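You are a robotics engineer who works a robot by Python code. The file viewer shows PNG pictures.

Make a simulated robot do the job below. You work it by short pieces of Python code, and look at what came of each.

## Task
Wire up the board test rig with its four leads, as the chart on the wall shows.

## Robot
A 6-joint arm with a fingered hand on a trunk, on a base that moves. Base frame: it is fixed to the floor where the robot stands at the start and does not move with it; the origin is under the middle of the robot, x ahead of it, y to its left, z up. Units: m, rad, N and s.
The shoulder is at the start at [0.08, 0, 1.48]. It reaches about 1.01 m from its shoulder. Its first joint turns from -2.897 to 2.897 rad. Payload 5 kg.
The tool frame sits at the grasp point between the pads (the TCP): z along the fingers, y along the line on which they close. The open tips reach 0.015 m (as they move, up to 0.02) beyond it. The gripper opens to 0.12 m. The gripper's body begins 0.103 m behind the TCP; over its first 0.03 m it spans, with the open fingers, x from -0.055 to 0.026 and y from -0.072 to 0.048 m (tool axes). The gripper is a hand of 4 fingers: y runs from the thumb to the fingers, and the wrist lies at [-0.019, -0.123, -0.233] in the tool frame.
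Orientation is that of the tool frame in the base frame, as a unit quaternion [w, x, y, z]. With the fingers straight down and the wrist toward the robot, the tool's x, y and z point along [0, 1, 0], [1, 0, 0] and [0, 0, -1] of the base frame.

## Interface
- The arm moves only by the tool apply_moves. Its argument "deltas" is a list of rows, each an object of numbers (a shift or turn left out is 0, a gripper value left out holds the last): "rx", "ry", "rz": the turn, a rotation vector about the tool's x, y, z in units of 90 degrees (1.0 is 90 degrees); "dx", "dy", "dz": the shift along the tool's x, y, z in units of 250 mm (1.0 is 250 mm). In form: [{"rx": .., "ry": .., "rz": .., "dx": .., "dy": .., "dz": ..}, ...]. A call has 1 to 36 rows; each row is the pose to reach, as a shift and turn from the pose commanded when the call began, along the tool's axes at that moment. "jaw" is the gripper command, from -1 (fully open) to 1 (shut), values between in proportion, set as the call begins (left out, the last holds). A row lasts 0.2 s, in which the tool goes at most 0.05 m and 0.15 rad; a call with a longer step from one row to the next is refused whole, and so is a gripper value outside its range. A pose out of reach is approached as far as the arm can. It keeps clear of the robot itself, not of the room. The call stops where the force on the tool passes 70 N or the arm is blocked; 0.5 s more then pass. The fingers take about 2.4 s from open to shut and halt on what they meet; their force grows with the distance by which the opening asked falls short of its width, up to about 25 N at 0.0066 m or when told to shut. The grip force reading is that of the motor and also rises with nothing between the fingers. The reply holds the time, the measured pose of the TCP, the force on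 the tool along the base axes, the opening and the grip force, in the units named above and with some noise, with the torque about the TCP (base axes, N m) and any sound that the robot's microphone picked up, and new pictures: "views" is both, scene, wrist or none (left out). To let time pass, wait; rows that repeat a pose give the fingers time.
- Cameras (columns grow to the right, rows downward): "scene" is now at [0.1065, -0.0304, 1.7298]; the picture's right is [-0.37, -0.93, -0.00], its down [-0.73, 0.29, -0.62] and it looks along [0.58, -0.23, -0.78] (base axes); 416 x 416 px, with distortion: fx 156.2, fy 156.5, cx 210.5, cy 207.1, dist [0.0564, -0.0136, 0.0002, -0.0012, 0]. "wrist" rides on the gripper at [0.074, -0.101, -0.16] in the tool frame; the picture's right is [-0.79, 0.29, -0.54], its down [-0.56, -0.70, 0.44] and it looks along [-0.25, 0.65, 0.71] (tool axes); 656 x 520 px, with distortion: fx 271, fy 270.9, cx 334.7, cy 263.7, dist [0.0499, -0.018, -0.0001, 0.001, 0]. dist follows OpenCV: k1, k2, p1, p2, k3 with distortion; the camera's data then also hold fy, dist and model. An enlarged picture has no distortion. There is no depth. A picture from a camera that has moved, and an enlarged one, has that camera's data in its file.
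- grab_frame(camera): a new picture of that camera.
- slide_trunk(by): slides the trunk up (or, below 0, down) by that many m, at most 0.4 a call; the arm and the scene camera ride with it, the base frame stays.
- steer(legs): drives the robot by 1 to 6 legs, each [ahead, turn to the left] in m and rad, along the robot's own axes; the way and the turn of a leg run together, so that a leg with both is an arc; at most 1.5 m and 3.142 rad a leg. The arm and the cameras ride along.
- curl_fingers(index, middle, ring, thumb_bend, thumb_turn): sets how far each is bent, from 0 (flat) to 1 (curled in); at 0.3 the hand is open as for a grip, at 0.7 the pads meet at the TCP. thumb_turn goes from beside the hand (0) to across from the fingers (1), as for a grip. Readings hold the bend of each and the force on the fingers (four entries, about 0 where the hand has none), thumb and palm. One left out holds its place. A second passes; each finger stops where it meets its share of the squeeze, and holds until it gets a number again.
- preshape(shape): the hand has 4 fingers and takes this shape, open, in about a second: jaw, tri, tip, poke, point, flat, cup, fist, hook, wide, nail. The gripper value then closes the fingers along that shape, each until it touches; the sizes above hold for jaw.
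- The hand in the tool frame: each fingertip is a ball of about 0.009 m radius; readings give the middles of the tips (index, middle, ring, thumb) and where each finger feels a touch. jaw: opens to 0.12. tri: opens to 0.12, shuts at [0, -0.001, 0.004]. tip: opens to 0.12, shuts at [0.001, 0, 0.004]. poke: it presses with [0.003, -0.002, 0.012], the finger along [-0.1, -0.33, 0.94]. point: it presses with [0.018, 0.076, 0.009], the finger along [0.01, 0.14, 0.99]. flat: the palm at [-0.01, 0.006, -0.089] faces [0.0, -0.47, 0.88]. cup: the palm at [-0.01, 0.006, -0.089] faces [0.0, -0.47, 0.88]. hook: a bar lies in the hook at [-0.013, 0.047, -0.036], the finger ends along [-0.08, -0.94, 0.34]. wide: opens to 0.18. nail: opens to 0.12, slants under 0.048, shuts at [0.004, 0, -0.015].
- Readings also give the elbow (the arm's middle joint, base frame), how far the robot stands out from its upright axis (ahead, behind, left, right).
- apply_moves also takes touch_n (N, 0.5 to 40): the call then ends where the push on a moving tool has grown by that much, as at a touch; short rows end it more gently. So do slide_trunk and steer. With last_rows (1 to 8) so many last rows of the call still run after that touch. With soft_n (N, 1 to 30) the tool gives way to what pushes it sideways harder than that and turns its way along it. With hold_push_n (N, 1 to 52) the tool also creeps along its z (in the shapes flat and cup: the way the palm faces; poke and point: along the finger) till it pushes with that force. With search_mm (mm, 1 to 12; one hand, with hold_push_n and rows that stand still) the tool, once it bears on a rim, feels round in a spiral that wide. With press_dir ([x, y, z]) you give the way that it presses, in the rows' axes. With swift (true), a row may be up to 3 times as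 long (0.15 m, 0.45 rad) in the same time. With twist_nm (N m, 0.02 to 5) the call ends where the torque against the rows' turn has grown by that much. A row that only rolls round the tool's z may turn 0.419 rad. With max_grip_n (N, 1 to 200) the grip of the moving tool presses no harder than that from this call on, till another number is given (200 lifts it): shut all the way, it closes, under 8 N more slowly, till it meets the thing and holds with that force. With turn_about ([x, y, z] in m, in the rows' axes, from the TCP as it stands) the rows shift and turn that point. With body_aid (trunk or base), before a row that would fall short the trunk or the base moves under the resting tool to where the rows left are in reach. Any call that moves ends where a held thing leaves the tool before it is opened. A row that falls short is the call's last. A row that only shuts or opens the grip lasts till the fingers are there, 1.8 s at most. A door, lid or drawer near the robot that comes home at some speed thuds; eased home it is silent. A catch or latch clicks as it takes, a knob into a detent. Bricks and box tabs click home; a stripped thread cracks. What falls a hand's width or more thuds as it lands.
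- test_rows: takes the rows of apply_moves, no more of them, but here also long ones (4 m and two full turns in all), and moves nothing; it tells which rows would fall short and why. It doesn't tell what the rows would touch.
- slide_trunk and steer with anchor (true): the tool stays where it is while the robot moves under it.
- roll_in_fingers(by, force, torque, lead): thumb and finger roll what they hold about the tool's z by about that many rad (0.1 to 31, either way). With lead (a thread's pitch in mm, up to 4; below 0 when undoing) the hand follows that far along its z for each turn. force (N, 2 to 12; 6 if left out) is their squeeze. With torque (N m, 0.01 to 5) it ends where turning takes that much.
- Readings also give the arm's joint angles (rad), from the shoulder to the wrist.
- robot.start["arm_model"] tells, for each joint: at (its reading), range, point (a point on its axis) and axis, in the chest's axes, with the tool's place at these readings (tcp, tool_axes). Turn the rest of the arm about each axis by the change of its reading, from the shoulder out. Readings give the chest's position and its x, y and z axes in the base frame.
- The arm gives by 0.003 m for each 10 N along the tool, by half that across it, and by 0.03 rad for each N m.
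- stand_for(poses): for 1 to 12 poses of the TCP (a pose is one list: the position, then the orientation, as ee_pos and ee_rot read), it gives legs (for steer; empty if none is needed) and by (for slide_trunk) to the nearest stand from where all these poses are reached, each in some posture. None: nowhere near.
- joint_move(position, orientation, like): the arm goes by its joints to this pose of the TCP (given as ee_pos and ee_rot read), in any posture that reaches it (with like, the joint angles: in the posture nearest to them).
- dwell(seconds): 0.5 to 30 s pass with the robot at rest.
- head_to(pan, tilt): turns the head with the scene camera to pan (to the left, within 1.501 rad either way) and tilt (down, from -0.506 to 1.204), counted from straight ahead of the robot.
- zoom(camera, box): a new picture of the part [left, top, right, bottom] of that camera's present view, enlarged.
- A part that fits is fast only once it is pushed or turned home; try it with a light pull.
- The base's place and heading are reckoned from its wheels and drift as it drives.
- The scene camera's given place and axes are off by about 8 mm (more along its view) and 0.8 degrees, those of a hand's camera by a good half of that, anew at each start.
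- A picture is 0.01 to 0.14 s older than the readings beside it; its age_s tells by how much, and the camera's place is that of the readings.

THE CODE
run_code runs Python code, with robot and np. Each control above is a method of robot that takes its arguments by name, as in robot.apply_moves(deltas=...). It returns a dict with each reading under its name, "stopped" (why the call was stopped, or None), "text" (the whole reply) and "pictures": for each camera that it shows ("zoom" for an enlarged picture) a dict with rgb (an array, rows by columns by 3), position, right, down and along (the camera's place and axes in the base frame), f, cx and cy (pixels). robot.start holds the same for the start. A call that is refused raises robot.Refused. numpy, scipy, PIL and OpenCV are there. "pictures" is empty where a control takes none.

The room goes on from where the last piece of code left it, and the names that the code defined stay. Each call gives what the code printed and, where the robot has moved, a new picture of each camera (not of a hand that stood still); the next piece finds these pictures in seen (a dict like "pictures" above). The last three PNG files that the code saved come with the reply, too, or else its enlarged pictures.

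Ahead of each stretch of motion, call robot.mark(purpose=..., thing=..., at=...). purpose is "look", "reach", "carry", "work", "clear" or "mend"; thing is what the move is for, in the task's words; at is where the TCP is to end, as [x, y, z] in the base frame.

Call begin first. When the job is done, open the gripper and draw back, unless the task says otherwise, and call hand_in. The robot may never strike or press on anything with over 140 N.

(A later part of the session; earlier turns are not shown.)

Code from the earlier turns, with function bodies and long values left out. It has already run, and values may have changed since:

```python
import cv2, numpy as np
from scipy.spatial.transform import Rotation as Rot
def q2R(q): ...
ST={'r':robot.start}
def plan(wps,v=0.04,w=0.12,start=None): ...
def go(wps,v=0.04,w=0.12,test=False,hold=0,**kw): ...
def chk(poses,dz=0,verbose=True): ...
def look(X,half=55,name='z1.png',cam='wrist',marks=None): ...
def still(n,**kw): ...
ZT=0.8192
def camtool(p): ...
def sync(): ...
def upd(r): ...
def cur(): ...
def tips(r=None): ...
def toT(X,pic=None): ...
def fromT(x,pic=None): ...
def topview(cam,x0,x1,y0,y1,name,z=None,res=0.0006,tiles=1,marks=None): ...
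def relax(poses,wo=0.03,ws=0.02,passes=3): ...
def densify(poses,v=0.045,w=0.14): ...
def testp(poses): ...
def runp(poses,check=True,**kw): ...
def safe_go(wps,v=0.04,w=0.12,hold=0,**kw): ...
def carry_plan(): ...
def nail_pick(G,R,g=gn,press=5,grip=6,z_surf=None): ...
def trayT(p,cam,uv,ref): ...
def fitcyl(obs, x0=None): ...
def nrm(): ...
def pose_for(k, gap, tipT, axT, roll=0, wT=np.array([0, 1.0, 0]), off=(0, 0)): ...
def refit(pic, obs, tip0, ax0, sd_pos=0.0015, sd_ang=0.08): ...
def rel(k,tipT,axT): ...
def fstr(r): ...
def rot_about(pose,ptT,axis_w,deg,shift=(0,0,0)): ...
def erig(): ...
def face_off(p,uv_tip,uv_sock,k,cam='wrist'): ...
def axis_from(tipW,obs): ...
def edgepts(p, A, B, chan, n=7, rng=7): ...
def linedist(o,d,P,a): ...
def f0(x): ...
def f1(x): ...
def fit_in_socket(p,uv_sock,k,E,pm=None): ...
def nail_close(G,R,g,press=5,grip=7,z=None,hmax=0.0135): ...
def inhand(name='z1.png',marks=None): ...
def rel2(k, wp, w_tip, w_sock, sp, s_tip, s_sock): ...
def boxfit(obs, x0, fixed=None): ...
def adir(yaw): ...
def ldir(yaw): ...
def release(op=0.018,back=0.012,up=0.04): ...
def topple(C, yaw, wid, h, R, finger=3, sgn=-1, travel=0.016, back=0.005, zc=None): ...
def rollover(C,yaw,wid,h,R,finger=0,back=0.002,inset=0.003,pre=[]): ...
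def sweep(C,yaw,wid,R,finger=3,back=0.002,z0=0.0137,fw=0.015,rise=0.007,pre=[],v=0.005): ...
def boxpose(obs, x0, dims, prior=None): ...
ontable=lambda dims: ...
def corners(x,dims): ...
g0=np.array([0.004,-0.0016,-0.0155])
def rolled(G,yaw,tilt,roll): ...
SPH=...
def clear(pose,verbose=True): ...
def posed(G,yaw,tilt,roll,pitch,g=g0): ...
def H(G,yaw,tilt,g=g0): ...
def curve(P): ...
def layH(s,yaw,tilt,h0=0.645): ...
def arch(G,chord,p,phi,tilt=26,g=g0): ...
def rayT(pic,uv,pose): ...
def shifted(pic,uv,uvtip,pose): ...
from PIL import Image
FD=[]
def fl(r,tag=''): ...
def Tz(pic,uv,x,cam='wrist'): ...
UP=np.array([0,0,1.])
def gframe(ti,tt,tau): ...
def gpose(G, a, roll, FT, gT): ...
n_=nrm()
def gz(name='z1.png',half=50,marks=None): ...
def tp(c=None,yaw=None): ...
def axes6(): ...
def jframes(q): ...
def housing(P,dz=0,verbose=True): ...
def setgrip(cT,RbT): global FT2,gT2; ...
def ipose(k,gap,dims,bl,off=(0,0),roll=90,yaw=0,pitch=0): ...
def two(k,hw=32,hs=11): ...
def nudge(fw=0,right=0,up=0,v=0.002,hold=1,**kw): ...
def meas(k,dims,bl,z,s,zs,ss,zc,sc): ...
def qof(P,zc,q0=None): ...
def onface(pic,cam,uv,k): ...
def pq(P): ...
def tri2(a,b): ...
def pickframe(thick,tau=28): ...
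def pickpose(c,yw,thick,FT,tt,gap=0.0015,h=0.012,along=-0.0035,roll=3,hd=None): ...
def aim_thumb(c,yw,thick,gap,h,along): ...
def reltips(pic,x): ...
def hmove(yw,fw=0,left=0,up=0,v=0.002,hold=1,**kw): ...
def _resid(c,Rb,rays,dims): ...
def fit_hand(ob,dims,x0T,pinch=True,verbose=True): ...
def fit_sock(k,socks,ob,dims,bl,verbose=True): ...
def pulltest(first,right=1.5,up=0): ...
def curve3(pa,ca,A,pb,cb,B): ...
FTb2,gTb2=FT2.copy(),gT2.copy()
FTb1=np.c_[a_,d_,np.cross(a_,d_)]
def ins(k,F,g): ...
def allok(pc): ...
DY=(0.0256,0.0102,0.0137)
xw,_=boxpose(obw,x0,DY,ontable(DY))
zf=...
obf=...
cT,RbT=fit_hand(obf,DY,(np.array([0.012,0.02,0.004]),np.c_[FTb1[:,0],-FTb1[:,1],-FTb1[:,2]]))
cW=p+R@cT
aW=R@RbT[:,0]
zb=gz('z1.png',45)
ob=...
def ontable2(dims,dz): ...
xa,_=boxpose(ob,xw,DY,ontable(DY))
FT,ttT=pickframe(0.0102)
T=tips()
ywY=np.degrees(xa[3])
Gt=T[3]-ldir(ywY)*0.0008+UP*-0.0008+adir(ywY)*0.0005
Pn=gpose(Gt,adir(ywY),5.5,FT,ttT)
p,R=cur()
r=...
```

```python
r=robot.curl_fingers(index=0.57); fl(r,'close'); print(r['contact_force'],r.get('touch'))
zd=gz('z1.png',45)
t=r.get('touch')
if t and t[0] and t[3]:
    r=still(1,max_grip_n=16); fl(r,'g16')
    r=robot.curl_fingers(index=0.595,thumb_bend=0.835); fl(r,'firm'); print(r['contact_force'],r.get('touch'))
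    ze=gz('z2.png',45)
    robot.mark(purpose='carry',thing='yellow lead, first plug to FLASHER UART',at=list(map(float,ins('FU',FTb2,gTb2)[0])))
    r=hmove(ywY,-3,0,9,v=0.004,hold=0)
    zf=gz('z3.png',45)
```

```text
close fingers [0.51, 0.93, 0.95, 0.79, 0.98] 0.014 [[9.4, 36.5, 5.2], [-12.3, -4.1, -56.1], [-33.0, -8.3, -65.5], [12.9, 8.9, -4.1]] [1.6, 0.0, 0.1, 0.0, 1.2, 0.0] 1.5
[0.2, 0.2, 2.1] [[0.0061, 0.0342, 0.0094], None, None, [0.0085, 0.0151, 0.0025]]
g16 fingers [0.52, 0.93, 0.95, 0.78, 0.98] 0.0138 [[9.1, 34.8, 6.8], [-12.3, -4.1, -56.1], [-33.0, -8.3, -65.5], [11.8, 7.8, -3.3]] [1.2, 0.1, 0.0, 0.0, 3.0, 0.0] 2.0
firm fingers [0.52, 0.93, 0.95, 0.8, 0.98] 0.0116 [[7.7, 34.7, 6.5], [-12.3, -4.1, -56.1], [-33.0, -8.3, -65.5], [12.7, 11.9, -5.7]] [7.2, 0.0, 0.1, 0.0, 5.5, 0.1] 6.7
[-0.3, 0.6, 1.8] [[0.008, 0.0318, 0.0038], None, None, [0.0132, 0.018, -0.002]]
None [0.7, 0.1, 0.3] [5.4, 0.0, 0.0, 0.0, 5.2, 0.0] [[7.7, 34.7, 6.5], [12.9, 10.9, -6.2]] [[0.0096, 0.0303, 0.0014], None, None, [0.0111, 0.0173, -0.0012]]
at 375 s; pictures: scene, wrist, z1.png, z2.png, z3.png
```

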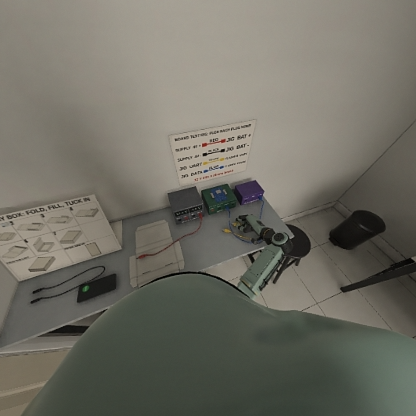

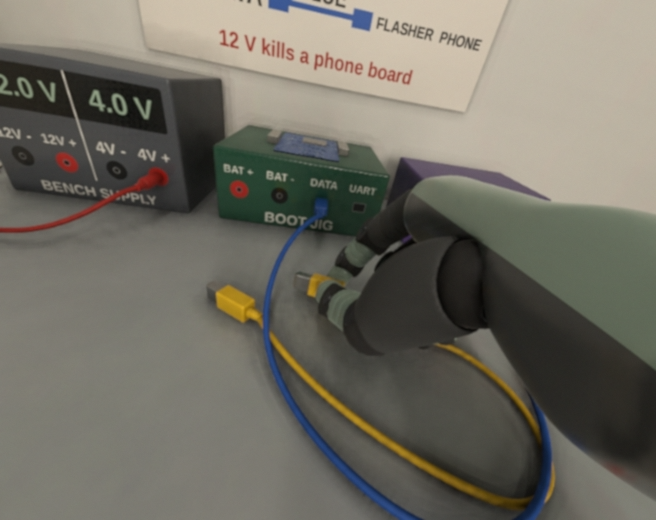

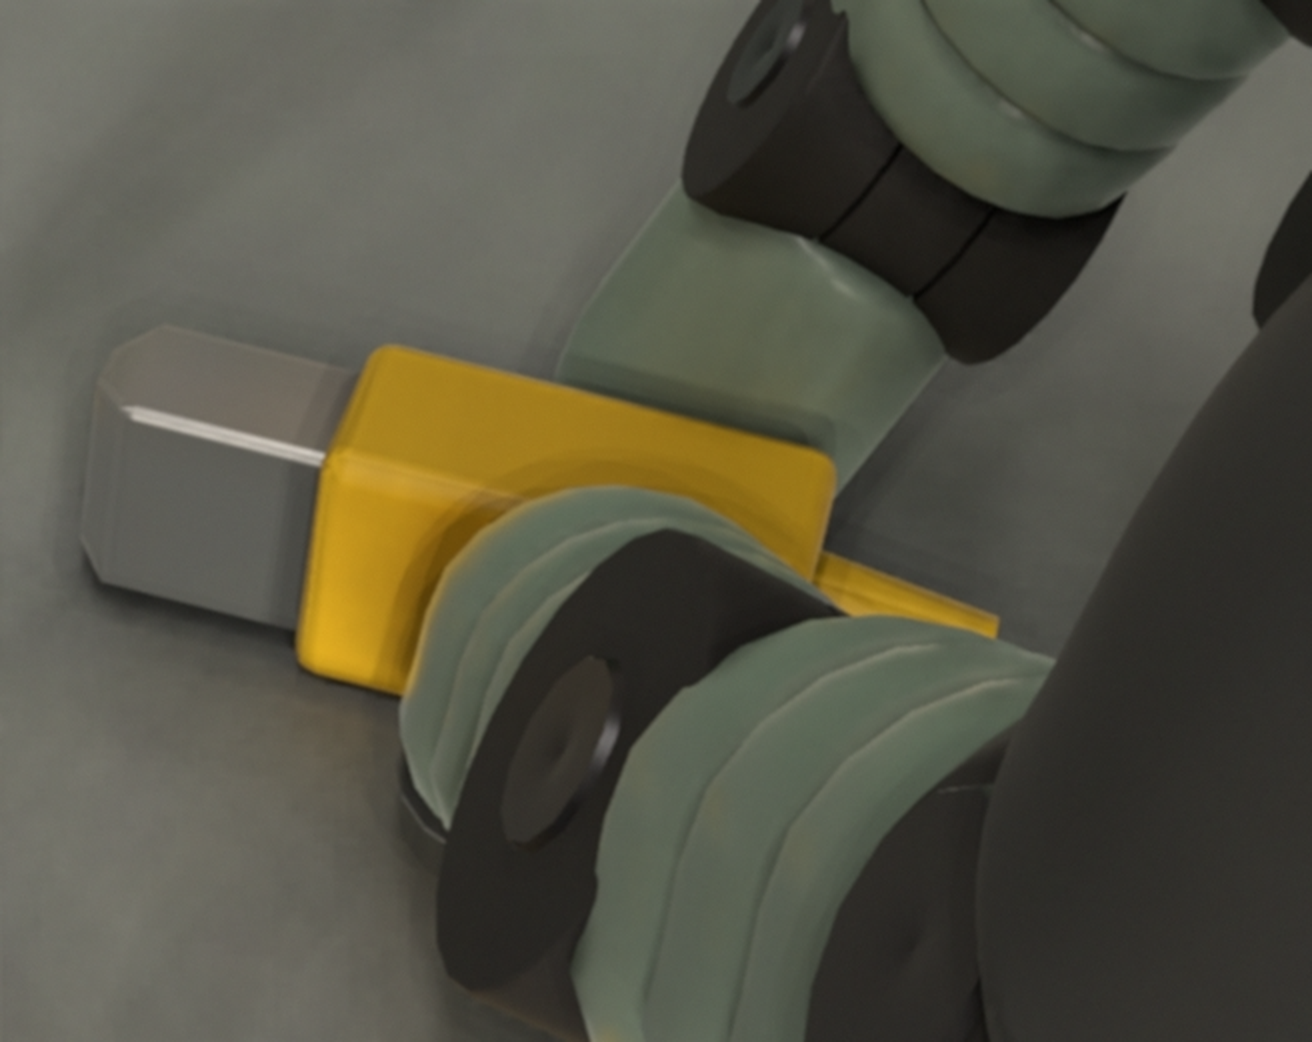

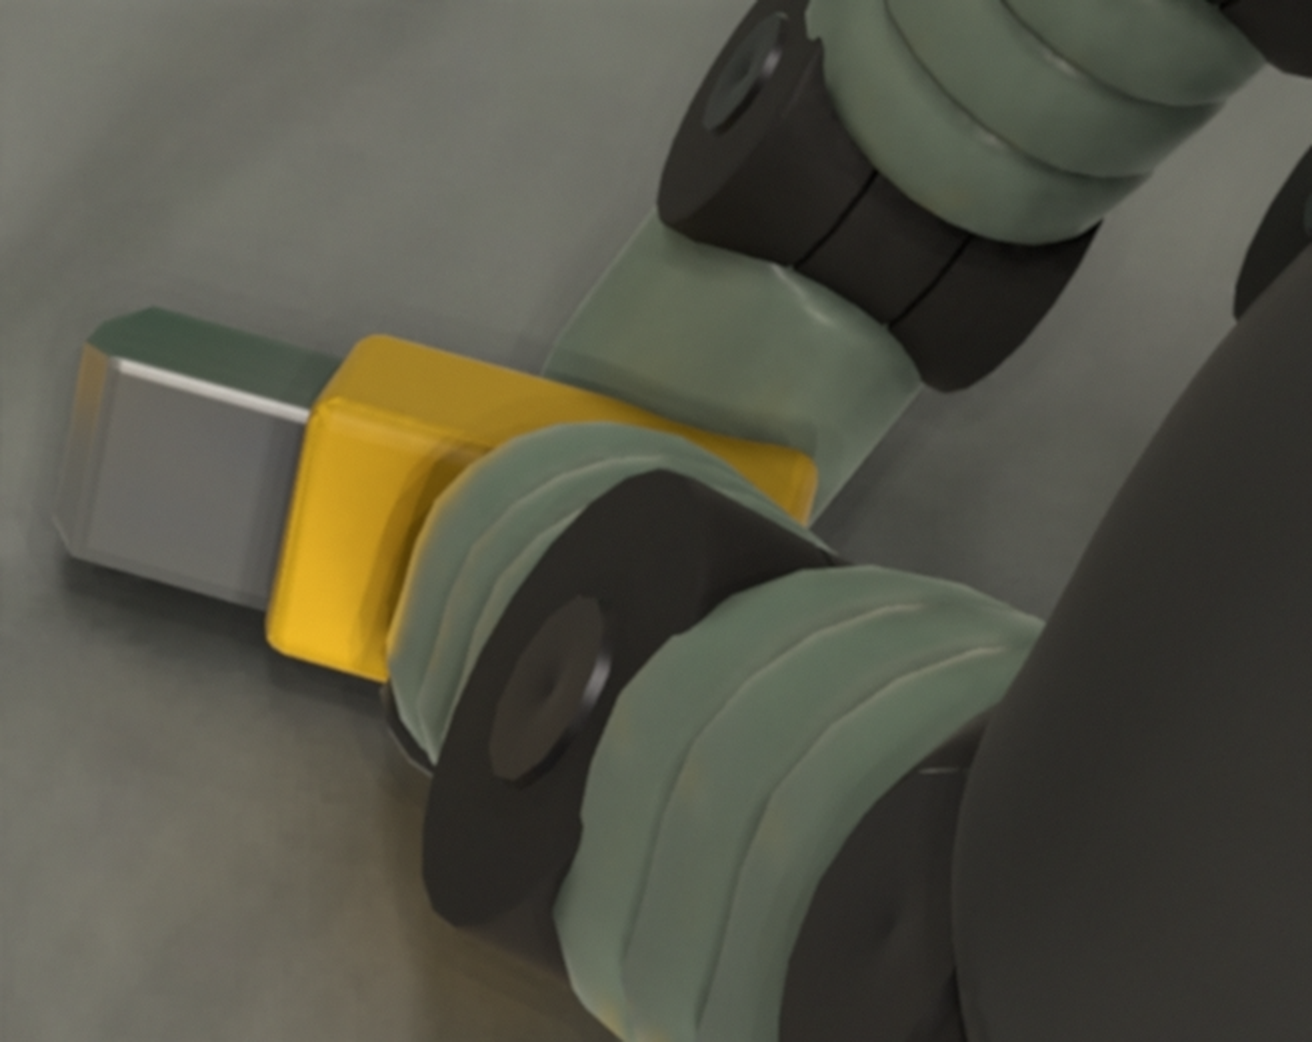

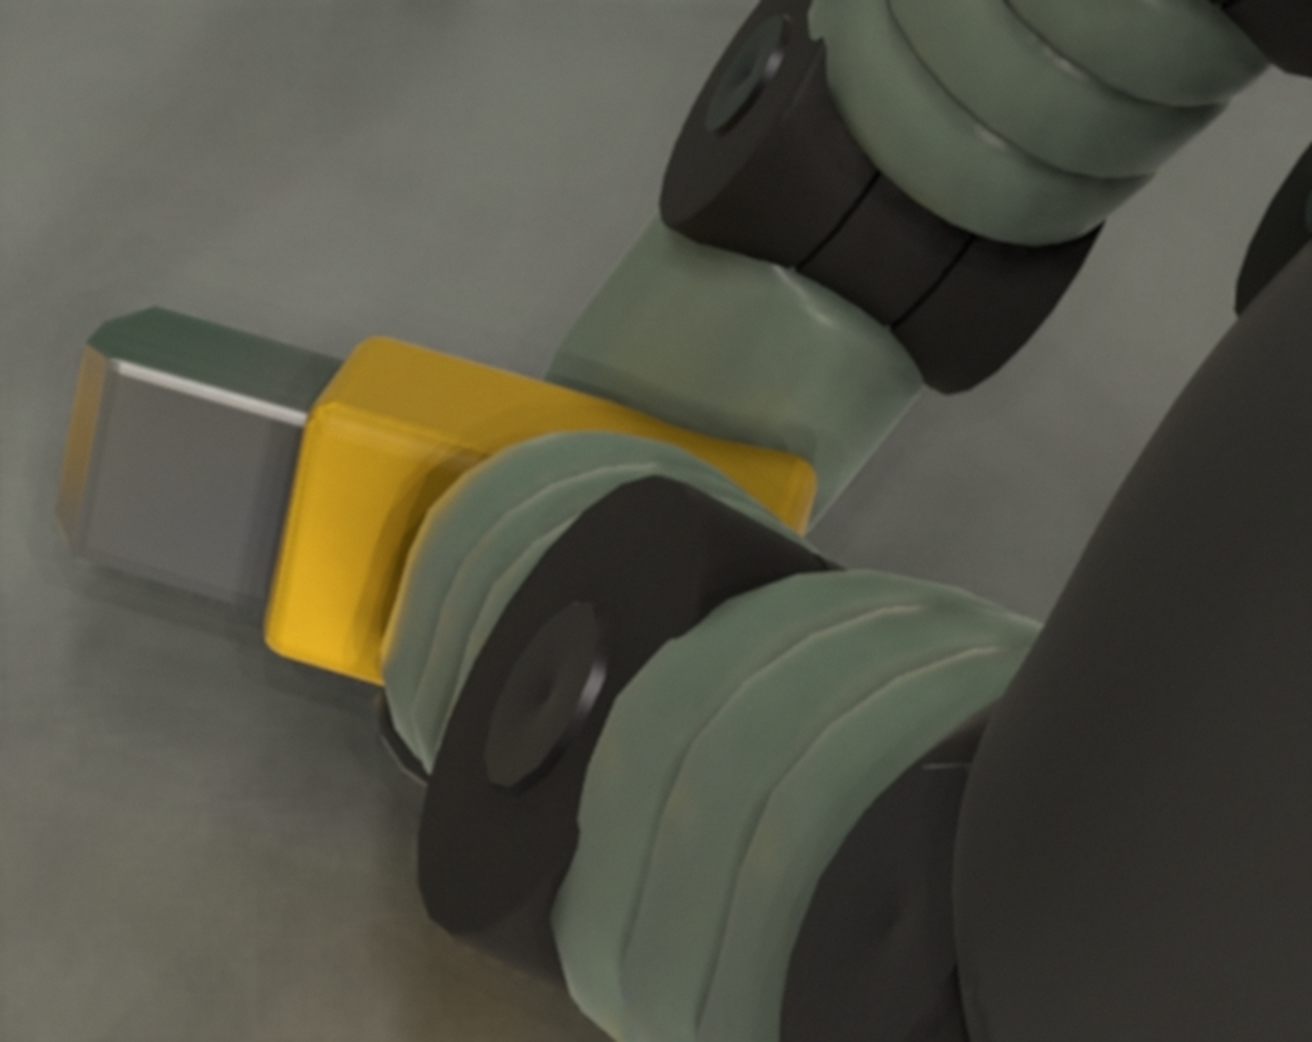

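```python
import inspect
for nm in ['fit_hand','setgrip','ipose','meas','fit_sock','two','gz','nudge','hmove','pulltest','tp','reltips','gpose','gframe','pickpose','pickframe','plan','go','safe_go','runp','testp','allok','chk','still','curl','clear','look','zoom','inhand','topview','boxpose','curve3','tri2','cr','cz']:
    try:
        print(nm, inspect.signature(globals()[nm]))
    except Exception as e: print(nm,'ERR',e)
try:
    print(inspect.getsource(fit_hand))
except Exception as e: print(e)
ob=[(zf,'wrist',(374,332),(1,-1,1)),(zf,'wrist',(309,413),(1,1,1)),(zf,'wrist',(260,648),(1,1,-1)),(zf,'wrist',(820,464),(-1,-1,1)),(zf,'wrist',(383,685),(0,1,-1))]
print(cT,RbT)
cT,RbT=fit_hand(ob,DY,(cT,RbT))
print(cT,RbT)
print(cur())
```

```text
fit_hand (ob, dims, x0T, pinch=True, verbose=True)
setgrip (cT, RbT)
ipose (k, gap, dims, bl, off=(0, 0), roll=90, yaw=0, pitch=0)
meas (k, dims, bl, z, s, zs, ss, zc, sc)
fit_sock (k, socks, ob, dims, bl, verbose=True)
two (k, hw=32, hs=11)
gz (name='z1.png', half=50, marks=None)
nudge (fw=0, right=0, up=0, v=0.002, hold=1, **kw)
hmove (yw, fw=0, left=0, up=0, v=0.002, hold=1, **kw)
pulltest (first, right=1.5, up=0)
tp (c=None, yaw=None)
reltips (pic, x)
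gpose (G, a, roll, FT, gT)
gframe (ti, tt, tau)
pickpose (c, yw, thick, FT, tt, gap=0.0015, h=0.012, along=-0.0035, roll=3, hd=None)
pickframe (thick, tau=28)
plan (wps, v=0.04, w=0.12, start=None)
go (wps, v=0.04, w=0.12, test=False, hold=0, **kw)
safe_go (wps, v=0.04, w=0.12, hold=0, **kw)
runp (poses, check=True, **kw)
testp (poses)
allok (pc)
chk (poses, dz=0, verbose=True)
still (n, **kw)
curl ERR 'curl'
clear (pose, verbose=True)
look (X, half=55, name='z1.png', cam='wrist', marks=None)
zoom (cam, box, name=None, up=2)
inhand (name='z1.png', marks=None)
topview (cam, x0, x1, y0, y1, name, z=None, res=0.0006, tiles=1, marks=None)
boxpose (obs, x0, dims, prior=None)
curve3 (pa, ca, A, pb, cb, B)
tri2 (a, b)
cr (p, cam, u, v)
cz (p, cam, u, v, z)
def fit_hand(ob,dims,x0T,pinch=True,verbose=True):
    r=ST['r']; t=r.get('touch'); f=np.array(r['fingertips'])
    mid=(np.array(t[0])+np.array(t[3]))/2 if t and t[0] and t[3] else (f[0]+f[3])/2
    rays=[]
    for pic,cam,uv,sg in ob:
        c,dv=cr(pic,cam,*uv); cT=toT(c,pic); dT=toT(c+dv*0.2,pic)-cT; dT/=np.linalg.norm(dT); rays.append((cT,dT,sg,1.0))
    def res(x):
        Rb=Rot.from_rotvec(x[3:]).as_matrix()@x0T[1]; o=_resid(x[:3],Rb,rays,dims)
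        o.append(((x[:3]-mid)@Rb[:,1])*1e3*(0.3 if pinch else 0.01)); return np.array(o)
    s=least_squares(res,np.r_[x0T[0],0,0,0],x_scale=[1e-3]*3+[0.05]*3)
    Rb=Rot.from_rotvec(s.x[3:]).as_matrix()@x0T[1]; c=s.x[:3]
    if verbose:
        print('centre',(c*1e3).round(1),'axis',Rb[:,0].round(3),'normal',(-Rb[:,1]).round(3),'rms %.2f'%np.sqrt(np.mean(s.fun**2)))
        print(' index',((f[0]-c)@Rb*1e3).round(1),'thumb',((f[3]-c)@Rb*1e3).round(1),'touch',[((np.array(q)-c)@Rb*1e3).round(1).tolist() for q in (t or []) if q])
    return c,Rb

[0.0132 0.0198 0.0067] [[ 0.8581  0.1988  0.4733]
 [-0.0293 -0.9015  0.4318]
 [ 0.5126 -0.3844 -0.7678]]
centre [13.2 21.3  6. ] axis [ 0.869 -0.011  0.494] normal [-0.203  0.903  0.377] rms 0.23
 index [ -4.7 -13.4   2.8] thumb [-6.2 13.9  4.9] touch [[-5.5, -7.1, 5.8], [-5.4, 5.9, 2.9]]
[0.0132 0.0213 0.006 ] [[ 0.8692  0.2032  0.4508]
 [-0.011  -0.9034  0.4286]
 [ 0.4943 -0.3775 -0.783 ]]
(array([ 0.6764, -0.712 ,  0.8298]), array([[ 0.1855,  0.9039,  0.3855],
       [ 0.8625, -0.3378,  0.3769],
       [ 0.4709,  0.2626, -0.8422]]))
at 375 s; pictures: none, as the robot has not moved
```

```python
print(SPH)
print(g0)
zf=gz('z1.png',50)
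s_=robot.grab_frame(camera='scene')['pictures']['scene']
Image.fromarray(s_['rgb']).resize((1040,1040),Image.LANCZOS).save('z2.png')
w_=robot.grab_frame(camera='wrist')['pictures']['wrist']
Image.fromarray(w_['rgb']).resize((1312,1040),Image.LANCZOS).save('z3.png')
```

```text
{'iTip': ((np.float64(0.0078), np.float64(0.0447), np.float64(0.0047)), 0.009), 'iDIP': ((0.008, 0.044, -0.008), 0.0115), 'iPIP': ((0.009, 0.054, -0.035), 0.0125), 'iMCP': ((0.012, 0.04, -0.08), 0.016), 'tTip': ((np.float64(0.0112), np.float64(0.011), np.float64(-0.0066)), 0.009), 'tIP': ((0.011, -0.01, -0.028), 0.013), 'tMCP': ((0.008, -0.03, -0.055), 0.017), 'mPIP': ((-0.013, 0.03, -0.04), 0.012), 'rPIP': ((-0.037, 0.024, -0.045), 0.012), 'mDIP': ((-0.012, 0.003, -0.043), 0.011), 'rDIP': ((-0.035, 0.0, -0.052), 0.011), 'rMCP': ((-0.045, 0.035, -0.09), 0.015), 'tBase': ((0.0, -0.05, -0.1), 0.022), 'cam': ((0.074, -0.101, -0.16), 0.025), 'cuff': ((-0.015, -0.07, -0.165), 0.042), 'wrist': ((-0.019, -0.123, -0.233), 0.055)}
[ 0.004  -0.0016 -0.0155]
at 375 s; pictures: z1.png, z2.png, z3.png
```

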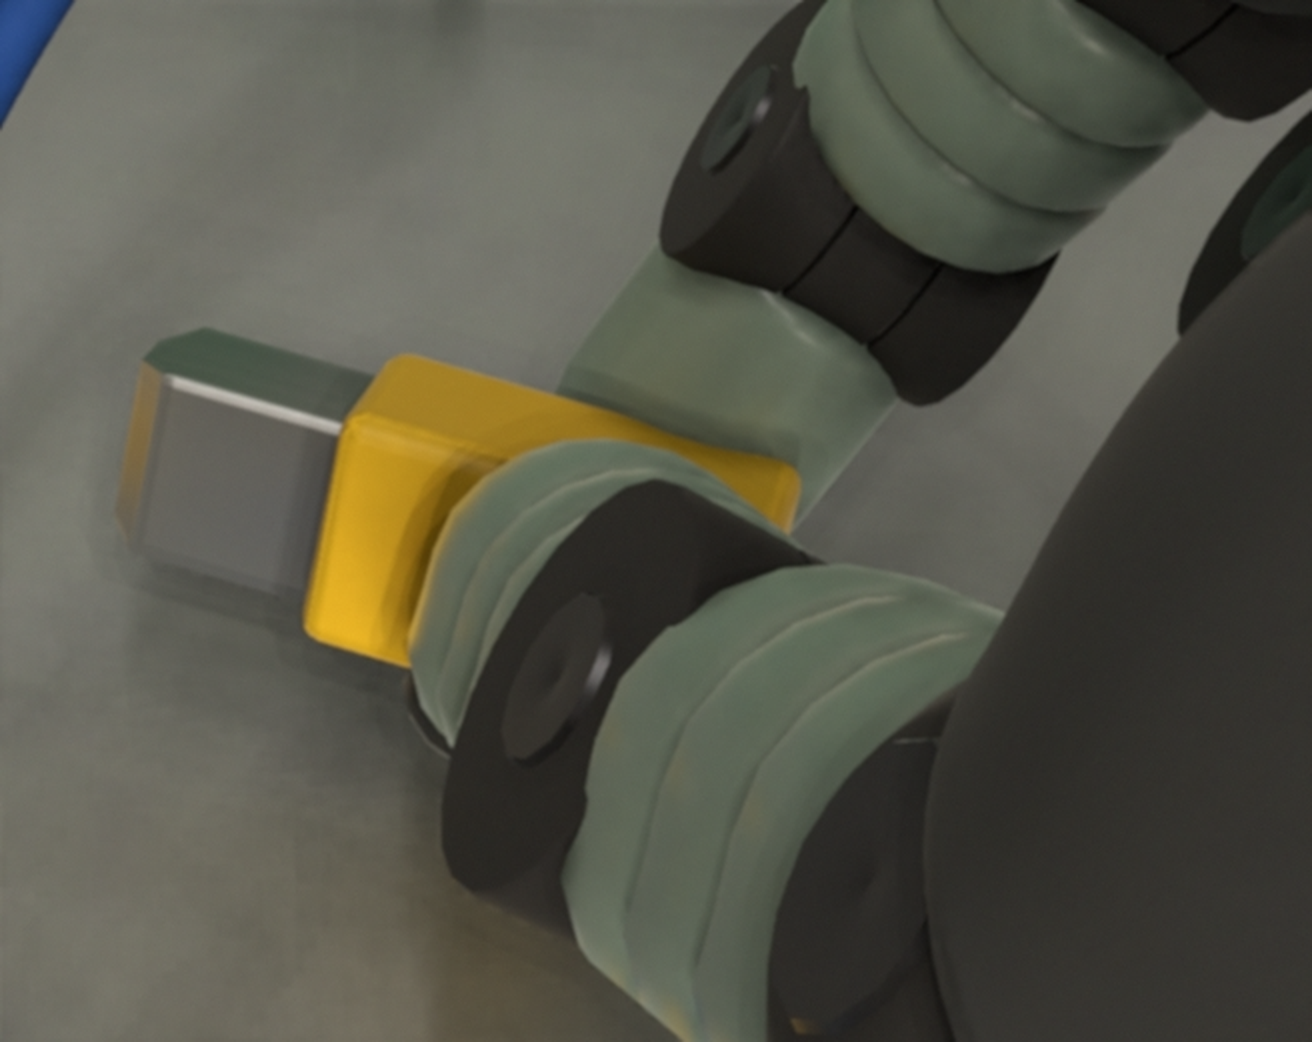

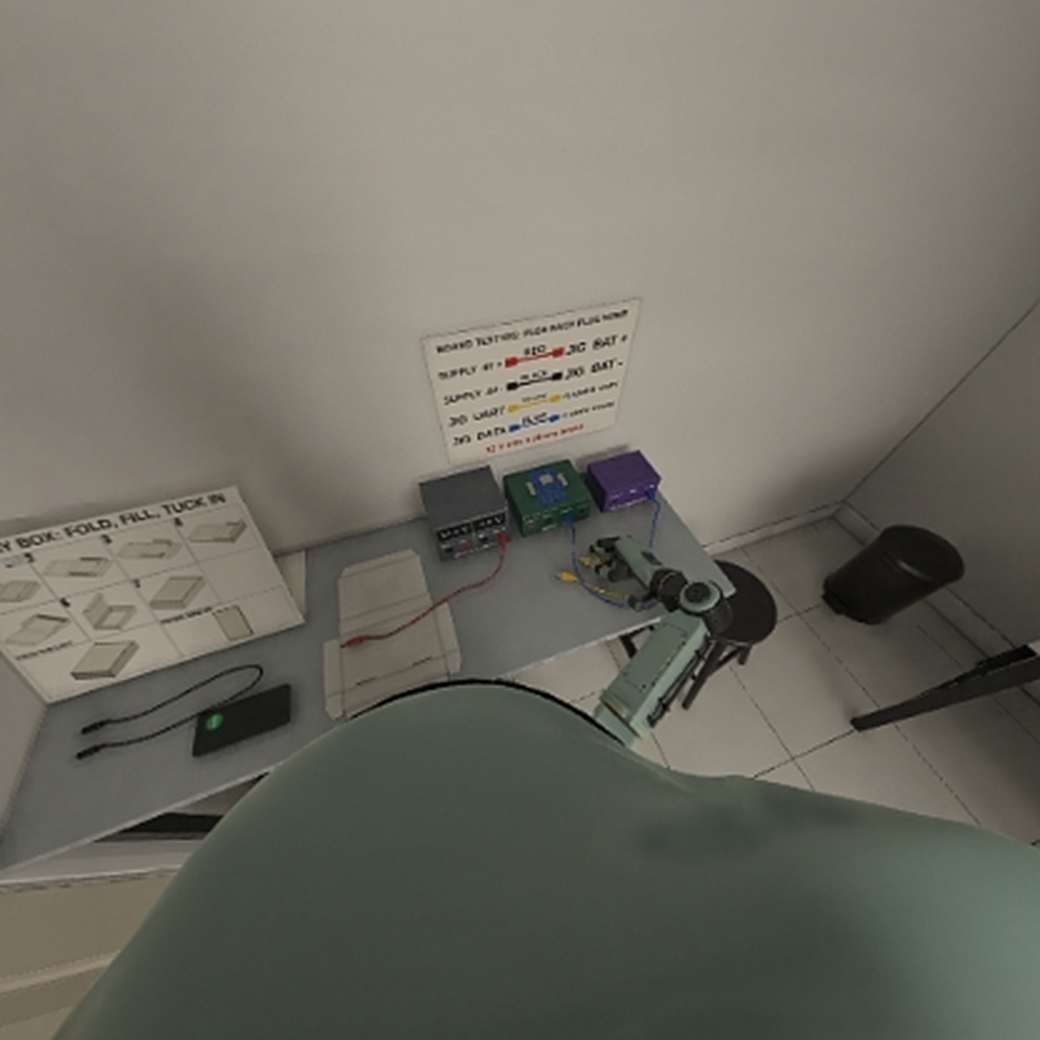

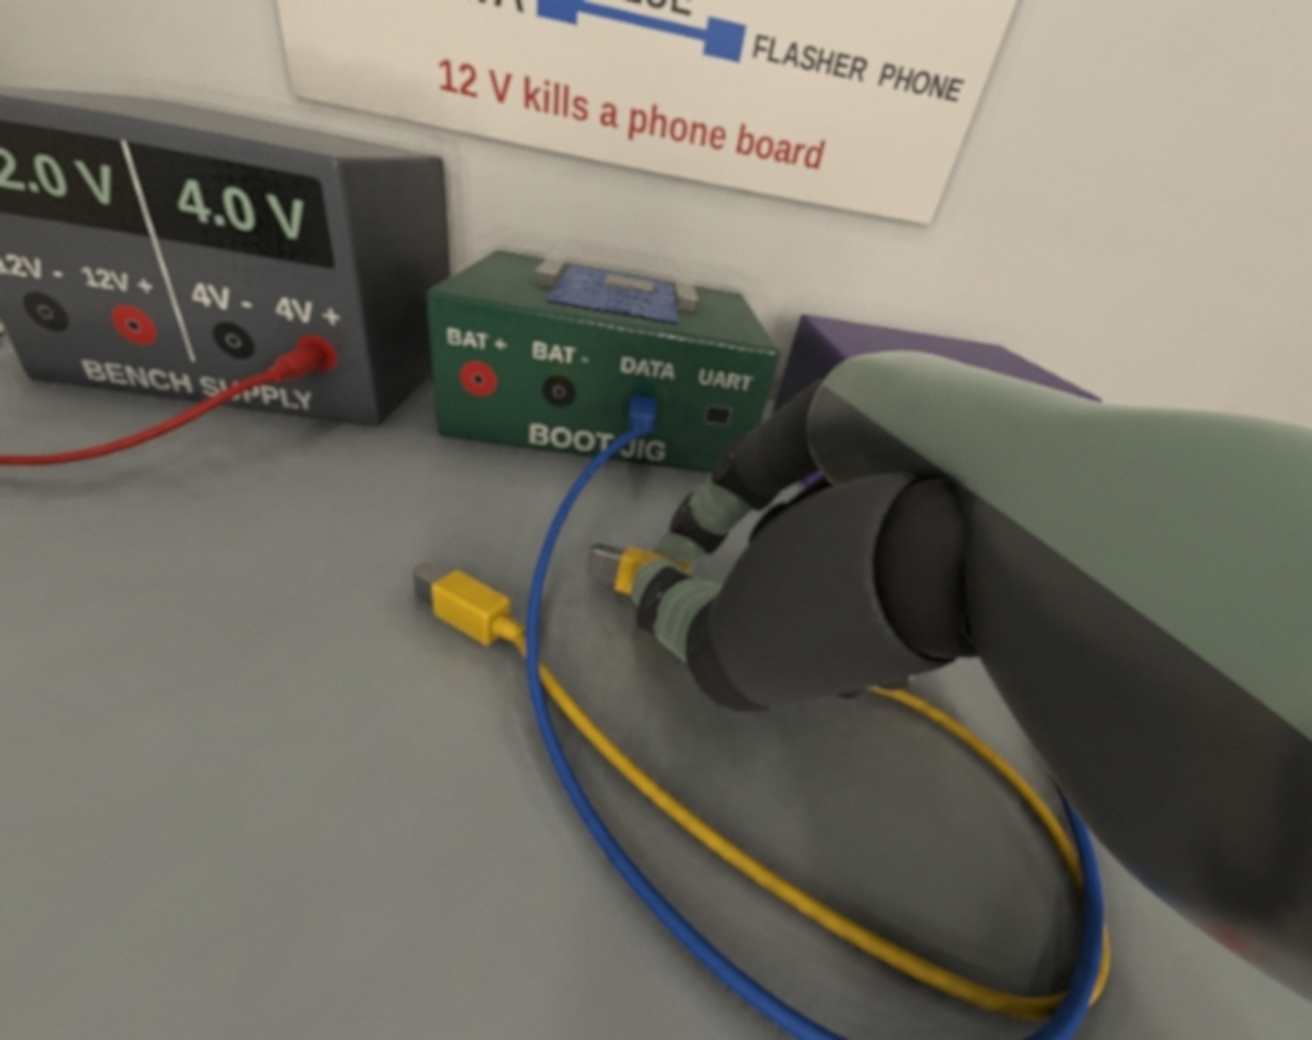

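```python
r=still(1,max_grip_n=25)
fl(robot.curl_fingers(index=0.622,thumb_bend=0.85),'firm')
print(ST['r']['touch'])
zf=gz('z1.png',50)
```

```text
firm fingers [0.52, 0.93, 0.95, 0.8, 0.96] 0.0119 [[7.4, 35.2, 6.5], [-12.3, -4.1, -56.1], [-33.0, -8.3, -65.5], [17.7, 15.3, -9.0]] [7.3, 0.1, 0.0, 0.0, 7.1, 0.0] 7.4
[[0.0116, 0.0303, 0.0025], None, None, [0.0126, 0.0189, -0.0012]]
at 377 s; pictures: scene, wrist, z1.png
```

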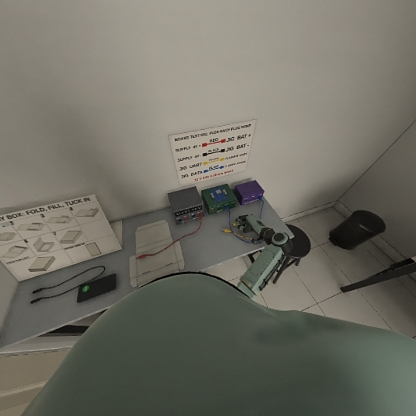

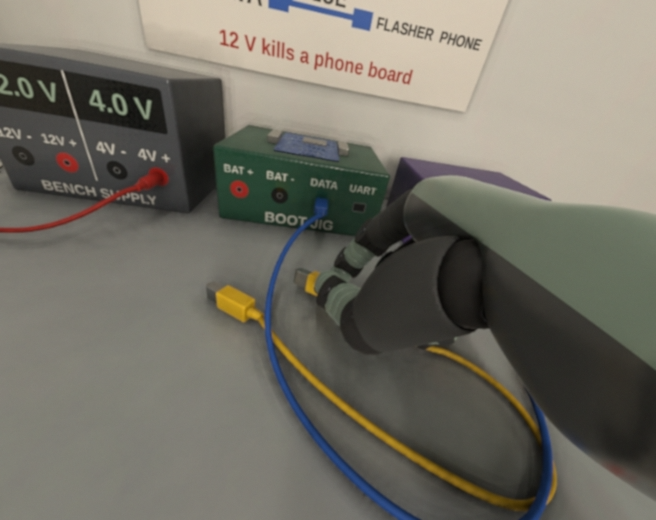

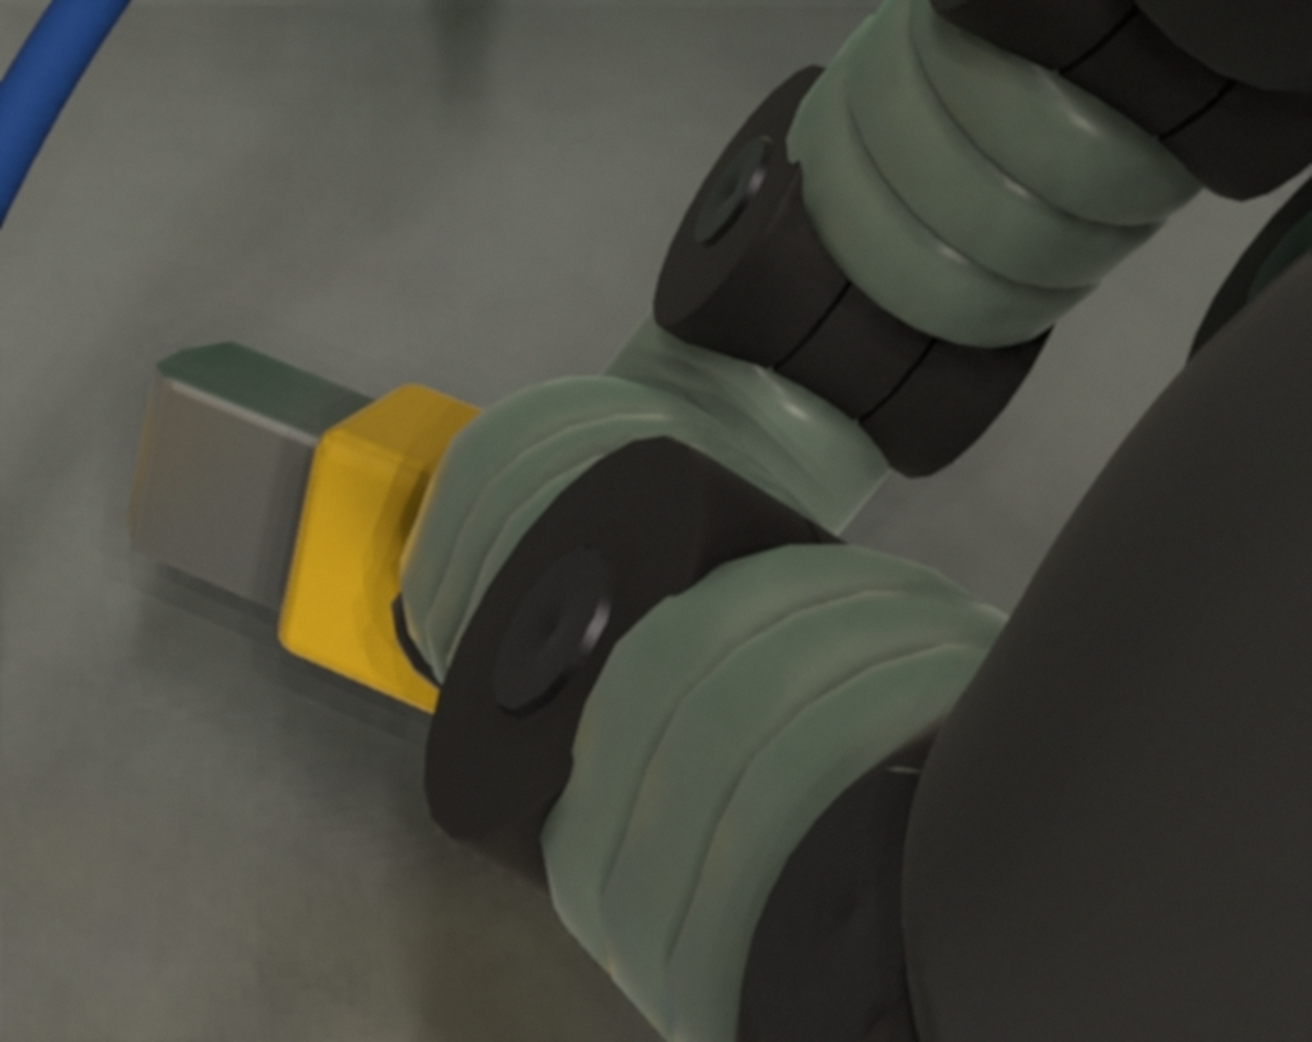

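```python
ob=[(zf,'wrist',(411,383),(1,-1,1)),(zf,'wrist',(322,436),(1,1,1)),(zf,'wrist',(279,645),(1,1,-1)),(zf,'wrist',(436,713),(0,1,-1)),(zf,'wrist',(480,407),(0,-1,1)),(zf,'wrist',(425,470),(0,1,1))]
cT1,RbT1=fit_hand(ob[:5],DY,(cT,RbT))
print(np.degrees(Rot.from_matrix(RbT.T@RbT1).as_rotvec()))
for t in FD[-25:]: print(t[0],t[2],(np.array(t[3])[[0,3]]*1e3).round(1).tolist())
```

```text
centre [14.9 22.8  7.9] axis [0.816 0.199 0.543] normal [-0.388  0.885  0.258] rms 0.20
 index [ -4.4 -13.5   3.1] thumb [-8.4 12.1 11.5] touch [[-4.2, -6.5, 6.0], [-7.6, 4.9, 4.6]]
[ -0.2956  -1.5464 -12.6447]
down [0.48, 0.93, 0.95, 0.79, 0.99] [[7.7, 41.2, 5.2], [11.1, 9.1, -3.8]]
close [0.53, 0.93, 0.95, 0.77, 0.98] [[7.9, 34.7, 4.8], [12.8, 9.3, -5.1]]
g16 [0.55, 0.93, 0.95, 0.78, 0.98] [[8.8, 31.3, 5.6], [12.5, 8.7, -4.1]]
firm [0.55, 0.93, 0.95, 0.77, 0.97] [[8.7, 31.3, 6.0], [14.9, 12.1, -8.0]]
tight [0.52, 0.93, 0.95, 0.85, 0.97] [[7.9, 34.5, 6.9], [17.3, 21.5, -11.1]]
standoff [0.52, 0.93, 0.95, 0.86, 0.97] [[7.9, 34.5, 6.9], [17.4, 21.1, -11.1]]
pre [0.52, 0.93, 0.95, 0.86, 0.97] [[7.9, 34.5, 6.9], [17.4, 21.1, -11.1]]
open [0.46, 0.93, 0.95, 0.79, 0.99] [[7.8, 46.8, 5.0], [10.9, 8.6, -3.4]]
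out [0.46, 0.93, 0.95, 0.79, 0.99] [[7.8, 44.4, 5.2], [10.9, 8.6, -3.4]]
fw [0.46, 0.93, 0.95, 0.79, 0.99] [[7.8, 44.4, 5.2], [10.9, 8.6, -3.4]]
tuck [0.45, 0.93, 0.95, 0.94, 0.93] [[8.3, 45.8, 4.7], [14.1, 29.7, -23.5]]
hover [0.45, 0.93, 0.95, 0.94, 0.93] [[8.3, 45.8, 4.7], [13.5, 29.9, -23.0]]
touch [0.45, 0.93, 0.95, 0.94, 0.93] [[8.1, 47.1, 5.8], [13.5, 29.9, -23.0]]
drag [0.45, 0.93, 0.95, 0.94, 0.93] [[8.0, 45.6, 5.3], [13.5, 29.9, -23.0]]
set [0.46, 0.93, 0.95, 0.8, 0.99] [[7.8, 44.7, 4.7], [11.2, 11.0, -6.6]]
down [0.46, 0.93, 0.95, 0.79, 0.98] [[7.8, 44.7, 4.7], [11.5, 8.7, -5.3]]
close [0.52, 0.93, 0.95, 0.78, 0.98] [[8.9, 35.7, 5.3], [12.4, 8.3, -4.2]]
g16 [0.53, 0.93, 0.95, 0.77, 0.97] [[8.9, 35.7, 5.3], [12.8, 8.8, -2.6]]
firm [0.53, 0.93, 0.95, 0.78, 0.97] [[8.4, 34.6, 5.0], [14.4, 12.6, -7.5]]
open [0.47, 0.93, 0.95, 0.79, 0.99] [[7.7, 43.2, 5.0], [11.3, 8.9, -3.8]]
level [0.47, 0.93, 0.95, 0.78, 0.99] [[7.7, 43.2, 5.0], [11.1, 9.1, -5.3]]
close [0.51, 0.93, 0.95, 0.79, 0.98] [[9.4, 36.5, 5.2], [12.9, 8.9, -4.1]]
g16 [0.52, 0.93, 0.95, 0.78, 0.98] [[9.1, 34.8, 6.8], [11.8, 7.8, -3.3]]
firm [0.52, 0.93, 0.95, 0.8, 0.98] [[7.7, 34.7, 6.5], [12.7, 11.9, -5.7]]
firm [0.52, 0.93, 0.95, 0.8, 0.96] [[7.4, 35.2, 6.5], [17.7, 15.3, -9.0]]
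at 377 s; pictures: none, as the robot has not moved
```

```python
cT,RbT=cT1,RbT1
setgrip(cT,RbT)
Pf=ipose('FU',-0.013-0.006,DY,0.013); Ps=ipose('FU',0.014,DY,0.013); Ph=ipose('FU',-0.013,DY,0.013)
for nm,P in (('stand',Ps),('home',Ph),('over',Pf)):
    print(nm,P[0].round(4)); clear(P); print(); housing(P); 
p,R=cur(); G0=p+R@gT2; a0=R@FT2[:,0]; d0=R@FT2[:,1]
print('now',G0,a0,d0,np.degrees(np.arctan2(a0[1],a0[0])),np.degrees(np.arcsin(-d0[2])))
Gs=Ps[0]+Ps[1]@gT2; print(Gs)
chk(plan([Ps,Pf]))
f=topview('scene',0.52,0.88,-1.0,-0.55,'z2.png',res=0.0005)
```

```text
stand [ 0.7544 -0.8208  0.8737]
table iPIP 7  box iTip 35 
wrist [ 0.581 -0.935  1.035] table 158 boxes [406. 271. 228.]
home [ 0.7813 -0.8225  0.8737]
table iPIP 7  box iTip 8 
wrist [ 0.608 -0.936  1.035] table 158 boxes [394. 254. 208.]
over [ 0.7873 -0.8229  0.8737]
table iPIP 7  box iTip 2 
wrist [ 0.614 -0.937  1.035] table 158 boxes [392. 250. 204.]
now [ 0.7029 -0.7037  0.8359] [ 0.5401  0.8414 -0.0208] [ 0.8277 -0.5354 -0.1681] 57.30332360272292 9.677580174784843
[ 0.7747 -0.8318  0.8573]
n 17 worst 0.0 min [ 1.04  0.19  0.7   0.73 -1.64 -0.62] max [ 1.15  0.8   1.58  0.97 -1.45  0.89] end [ 1.04  0.8   0.7   0.74 -1.55  0.88]
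at 377 s; pictures: z2.png
```

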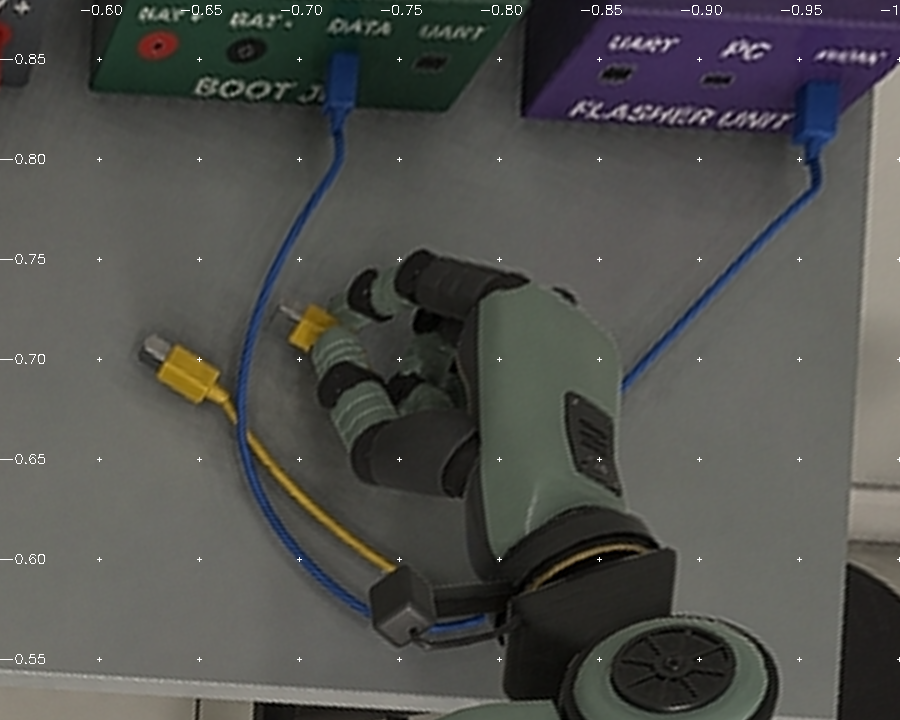

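```python
def sph(P):
    for k,(c,rr) in SPH.items():
        X=P[0]+P[1]@np.array(c); print('%6s'%k,X[:2].round(3),'bottom h %.0f'%((X[2]-ZT-rr)*1e3))
sph(Ps)
print('now'); sph(cur())
# blue PH cord guess
BC=np.array([[0.768,-0.928,0.855],[0.755,-0.915,0.851],[0.72,-0.875,0.838],[0.69,-0.842,0.827],[0.665,-0.815,0.822],[0.62,-0.79,0.822],[0.58,-0.77,0.826]])
BA=np.array([[0.785,-0.703,0.857],[0.73,-0.673,0.863],[0.676,-0.651,0.838],[0.63,-0.66,0.825],[0.58,-0.71,0.822]])
def dens(C): 
    t=np.arange(len(C)); return np.array([np.interp(np.linspace(0,len(C)-1,80),t,C[:,i]) for i in range(3)]).T
def cordclear(P,C):
    D=dens(C); out={k:np.linalg.norm(D-(P[0]+P[1]@np.array(c)),axis=1).min()-rr-0.002 for k,(c,rr) in SPH.items()}
    k=min(out,key=out.get); return k,round(out[k]*1e3)
def gp(G,yaw,roll,pitch=0):
    a=adir(yaw)*np.cos(np.radians(pitch))+UP*np.sin(np.radians(pitch)); return gpose(G,a,roll,FT2,gT2)
yn=np.degrees(np.arctan2(n_[1],n_[0]))
W=[gp([0.706,-0.722,0.856],48,25),gp([0.725,-0.775,0.878],22,62),gp([0.757,-0.822,0.868],2,86),Ps]
pc=plan(W,v=0.03,w=0.12)
for P in pc:
    clear(P); print(cordclear(P,BC),cordclear(P,BA),(P[0]+P[1]@gT2).round(3))
chk(pc); allok(pc)
```

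```text
iTip [ 0.77  -0.835] bottom h 16
  iDIP [ 0.763 -0.85 ] bottom h 9
  iPIP [ 0.75  -0.875] bottom h 7
  iMCP [ 0.723 -0.905] bottom h 28
  tTip [ 0.766 -0.843] bottom h 41
   tIP [ 0.745 -0.843] bottom h 62
  tMCP [ 0.723 -0.854] bottom h 81
  mPIP [ 0.726 -0.858] bottom h 21
  rPIP [ 0.703 -0.848] bottom h 19
  mDIP [ 0.72  -0.849] bottom h 47
  rDIP [ 0.696 -0.844] bottom h 43
  rMCP [ 0.672 -0.883] bottom h 14
 tBase [ 0.686 -0.875] bottom h 103
   cam [ 0.7   -0.935] bottom h 189
  cuff [ 0.633 -0.909] bottom h 111
 wrist [ 0.58  -0.936] bottom h 161
now
  iTip [ 0.712 -0.715] bottom h 9
  iDIP [ 0.715 -0.723] bottom h 21
  iPIP [ 0.713 -0.736] bottom h 46
  iMCP [ 0.684 -0.745] bottom h 78
  tTip [ 0.69  -0.705] bottom h 21
   tIP [ 0.659 -0.71 ] bottom h 24
  tMCP [ 0.63  -0.716] bottom h 36
  mPIP [ 0.686 -0.748] bottom h 34
  rPIP [ 0.674 -0.769] bottom h 25
  mDIP [ 0.66  -0.739] bottom h 31
  rDIP [ 0.65  -0.762] bottom h 27
  rMCP [ 0.665 -0.796] bottom h 59
 tBase [ 0.593 -0.733] bottom h 59
   cam [ 0.537 -0.674] bottom h 128
  cuff [ 0.547 -0.763] bottom h 82
 wrist [ 0.472 -0.775] bottom h 110
table iTip 12  box iPIP 94 ('rDIP', 41) ('tTip', 36) [ 0.703 -0.707  0.84 ]
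table iTip 19  box iPIP 91 ('rPIP', 43) ('tTip', 42) [ 0.705 -0.713  0.848]
table iTip 24  box iPIP 89 ('rPIP', 43) ('tTip', 49) [ 0.706 -0.72   0.855]
table iTip 28  box iPIP 88 ('rPIP', 43) ('tTip', 56) [ 0.707 -0.727  0.86 ]
table iTip 32  box iPIP 88 ('rPIP', 43) ('iTip', 61) [ 0.709 -0.734  0.865]
table iTip 35  box iPIP 86 ('rPIP', 44) ('iTip', 67) [ 0.711 -0.742  0.87 ]
table iTip 38  box iPIP 84 ('rPIP', 45) ('iTip', 73) [ 0.714 -0.749  0.874]
table iTip 40  box iPIP 82 ('rPIP', 46) ('iTip', 79) [ 0.717 -0.757  0.877]
table iTip 41  box iPIP 81 ('rPIP', 46) ('iTip', 84) [ 0.721 -0.765  0.879]
table iTip 40  box iPIP 80 ('rPIP', 44) ('iTip', 89) [ 0.724 -0.773  0.878]
table iTip 38  box iDIP 78 ('iPIP', 40) ('iTip', 95) [ 0.728 -0.782  0.877]
table iDIP 34  box iDIP 74 ('iPIP', 30) ('iTip', 100) [ 0.733 -0.792  0.876]
table iDIP 30  box iDIP 70 ('iPIP', 21) ('iTip', 106) [ 0.739 -0.802  0.874]
table iDIP 26  box iTip 63 ('iPIP', 13) ('iTip', 111) [ 0.747 -0.812  0.871]
table iPIP 21  box iTip 54 ('iPIP', 7) ('iTip', 116) [ 0.756 -0.821  0.868]
table iPIP 12  box iTip 42 ('iPIP', 6) ('iTip', 120) [ 0.768 -0.829  0.862]
table iPIP 7  box iTip 35 ('rPIP', 6) ('iTip', 122) [ 0.775 -0.832  0.857]
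n 17 worst 0.0 min [ 1.06  0.18  0.85  0.6  -1.79 -0.6 ] max [ 1.14  0.73  1.65  0.95 -1.45  0.89] end [ 1.08  0.73  0.85  0.74 -1.63  0.89]
every row is in reach
at 377 s; pictures: scene, wrist
```

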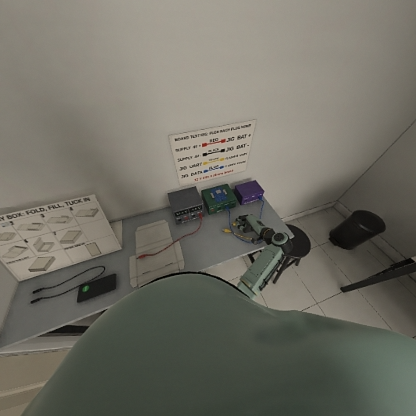

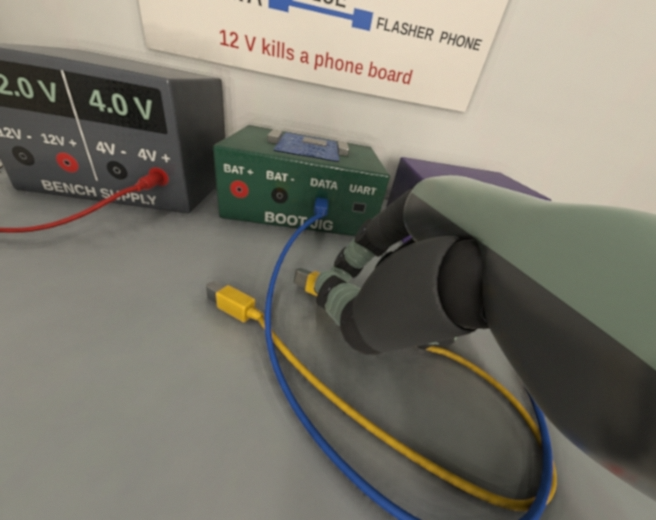

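```python
robot.mark(purpose='carry',thing='yellow lead plug to FLASHER UART',at=[float(v) for v in Ps[0]])
r=runp(pc+[pc[-1]]); fl(r,'standoff'); print(r['contact_force'],r['touch'])
z,s=two('FU',40,12)
```

```text
standoff fingers [0.52, 0.93, 0.95, 0.8, 0.95] 0.0119 [[7.4, 35.2, 6.5], [-12.3, -4.1, -56.1], [-33.0, -8.3, -65.5], [18.6, 14.6, -8.7]] [7.3, 0.1, 0.0, 0.0, 6.9, 0.0] 6.4
[0.0, -0.1, -0.7] [[0.0107, 0.0301, 0.003], None, None, [0.0132, 0.0179, -0.0016]]
at 381 s; pictures: scene, wrist, z1.png, z2.png
```

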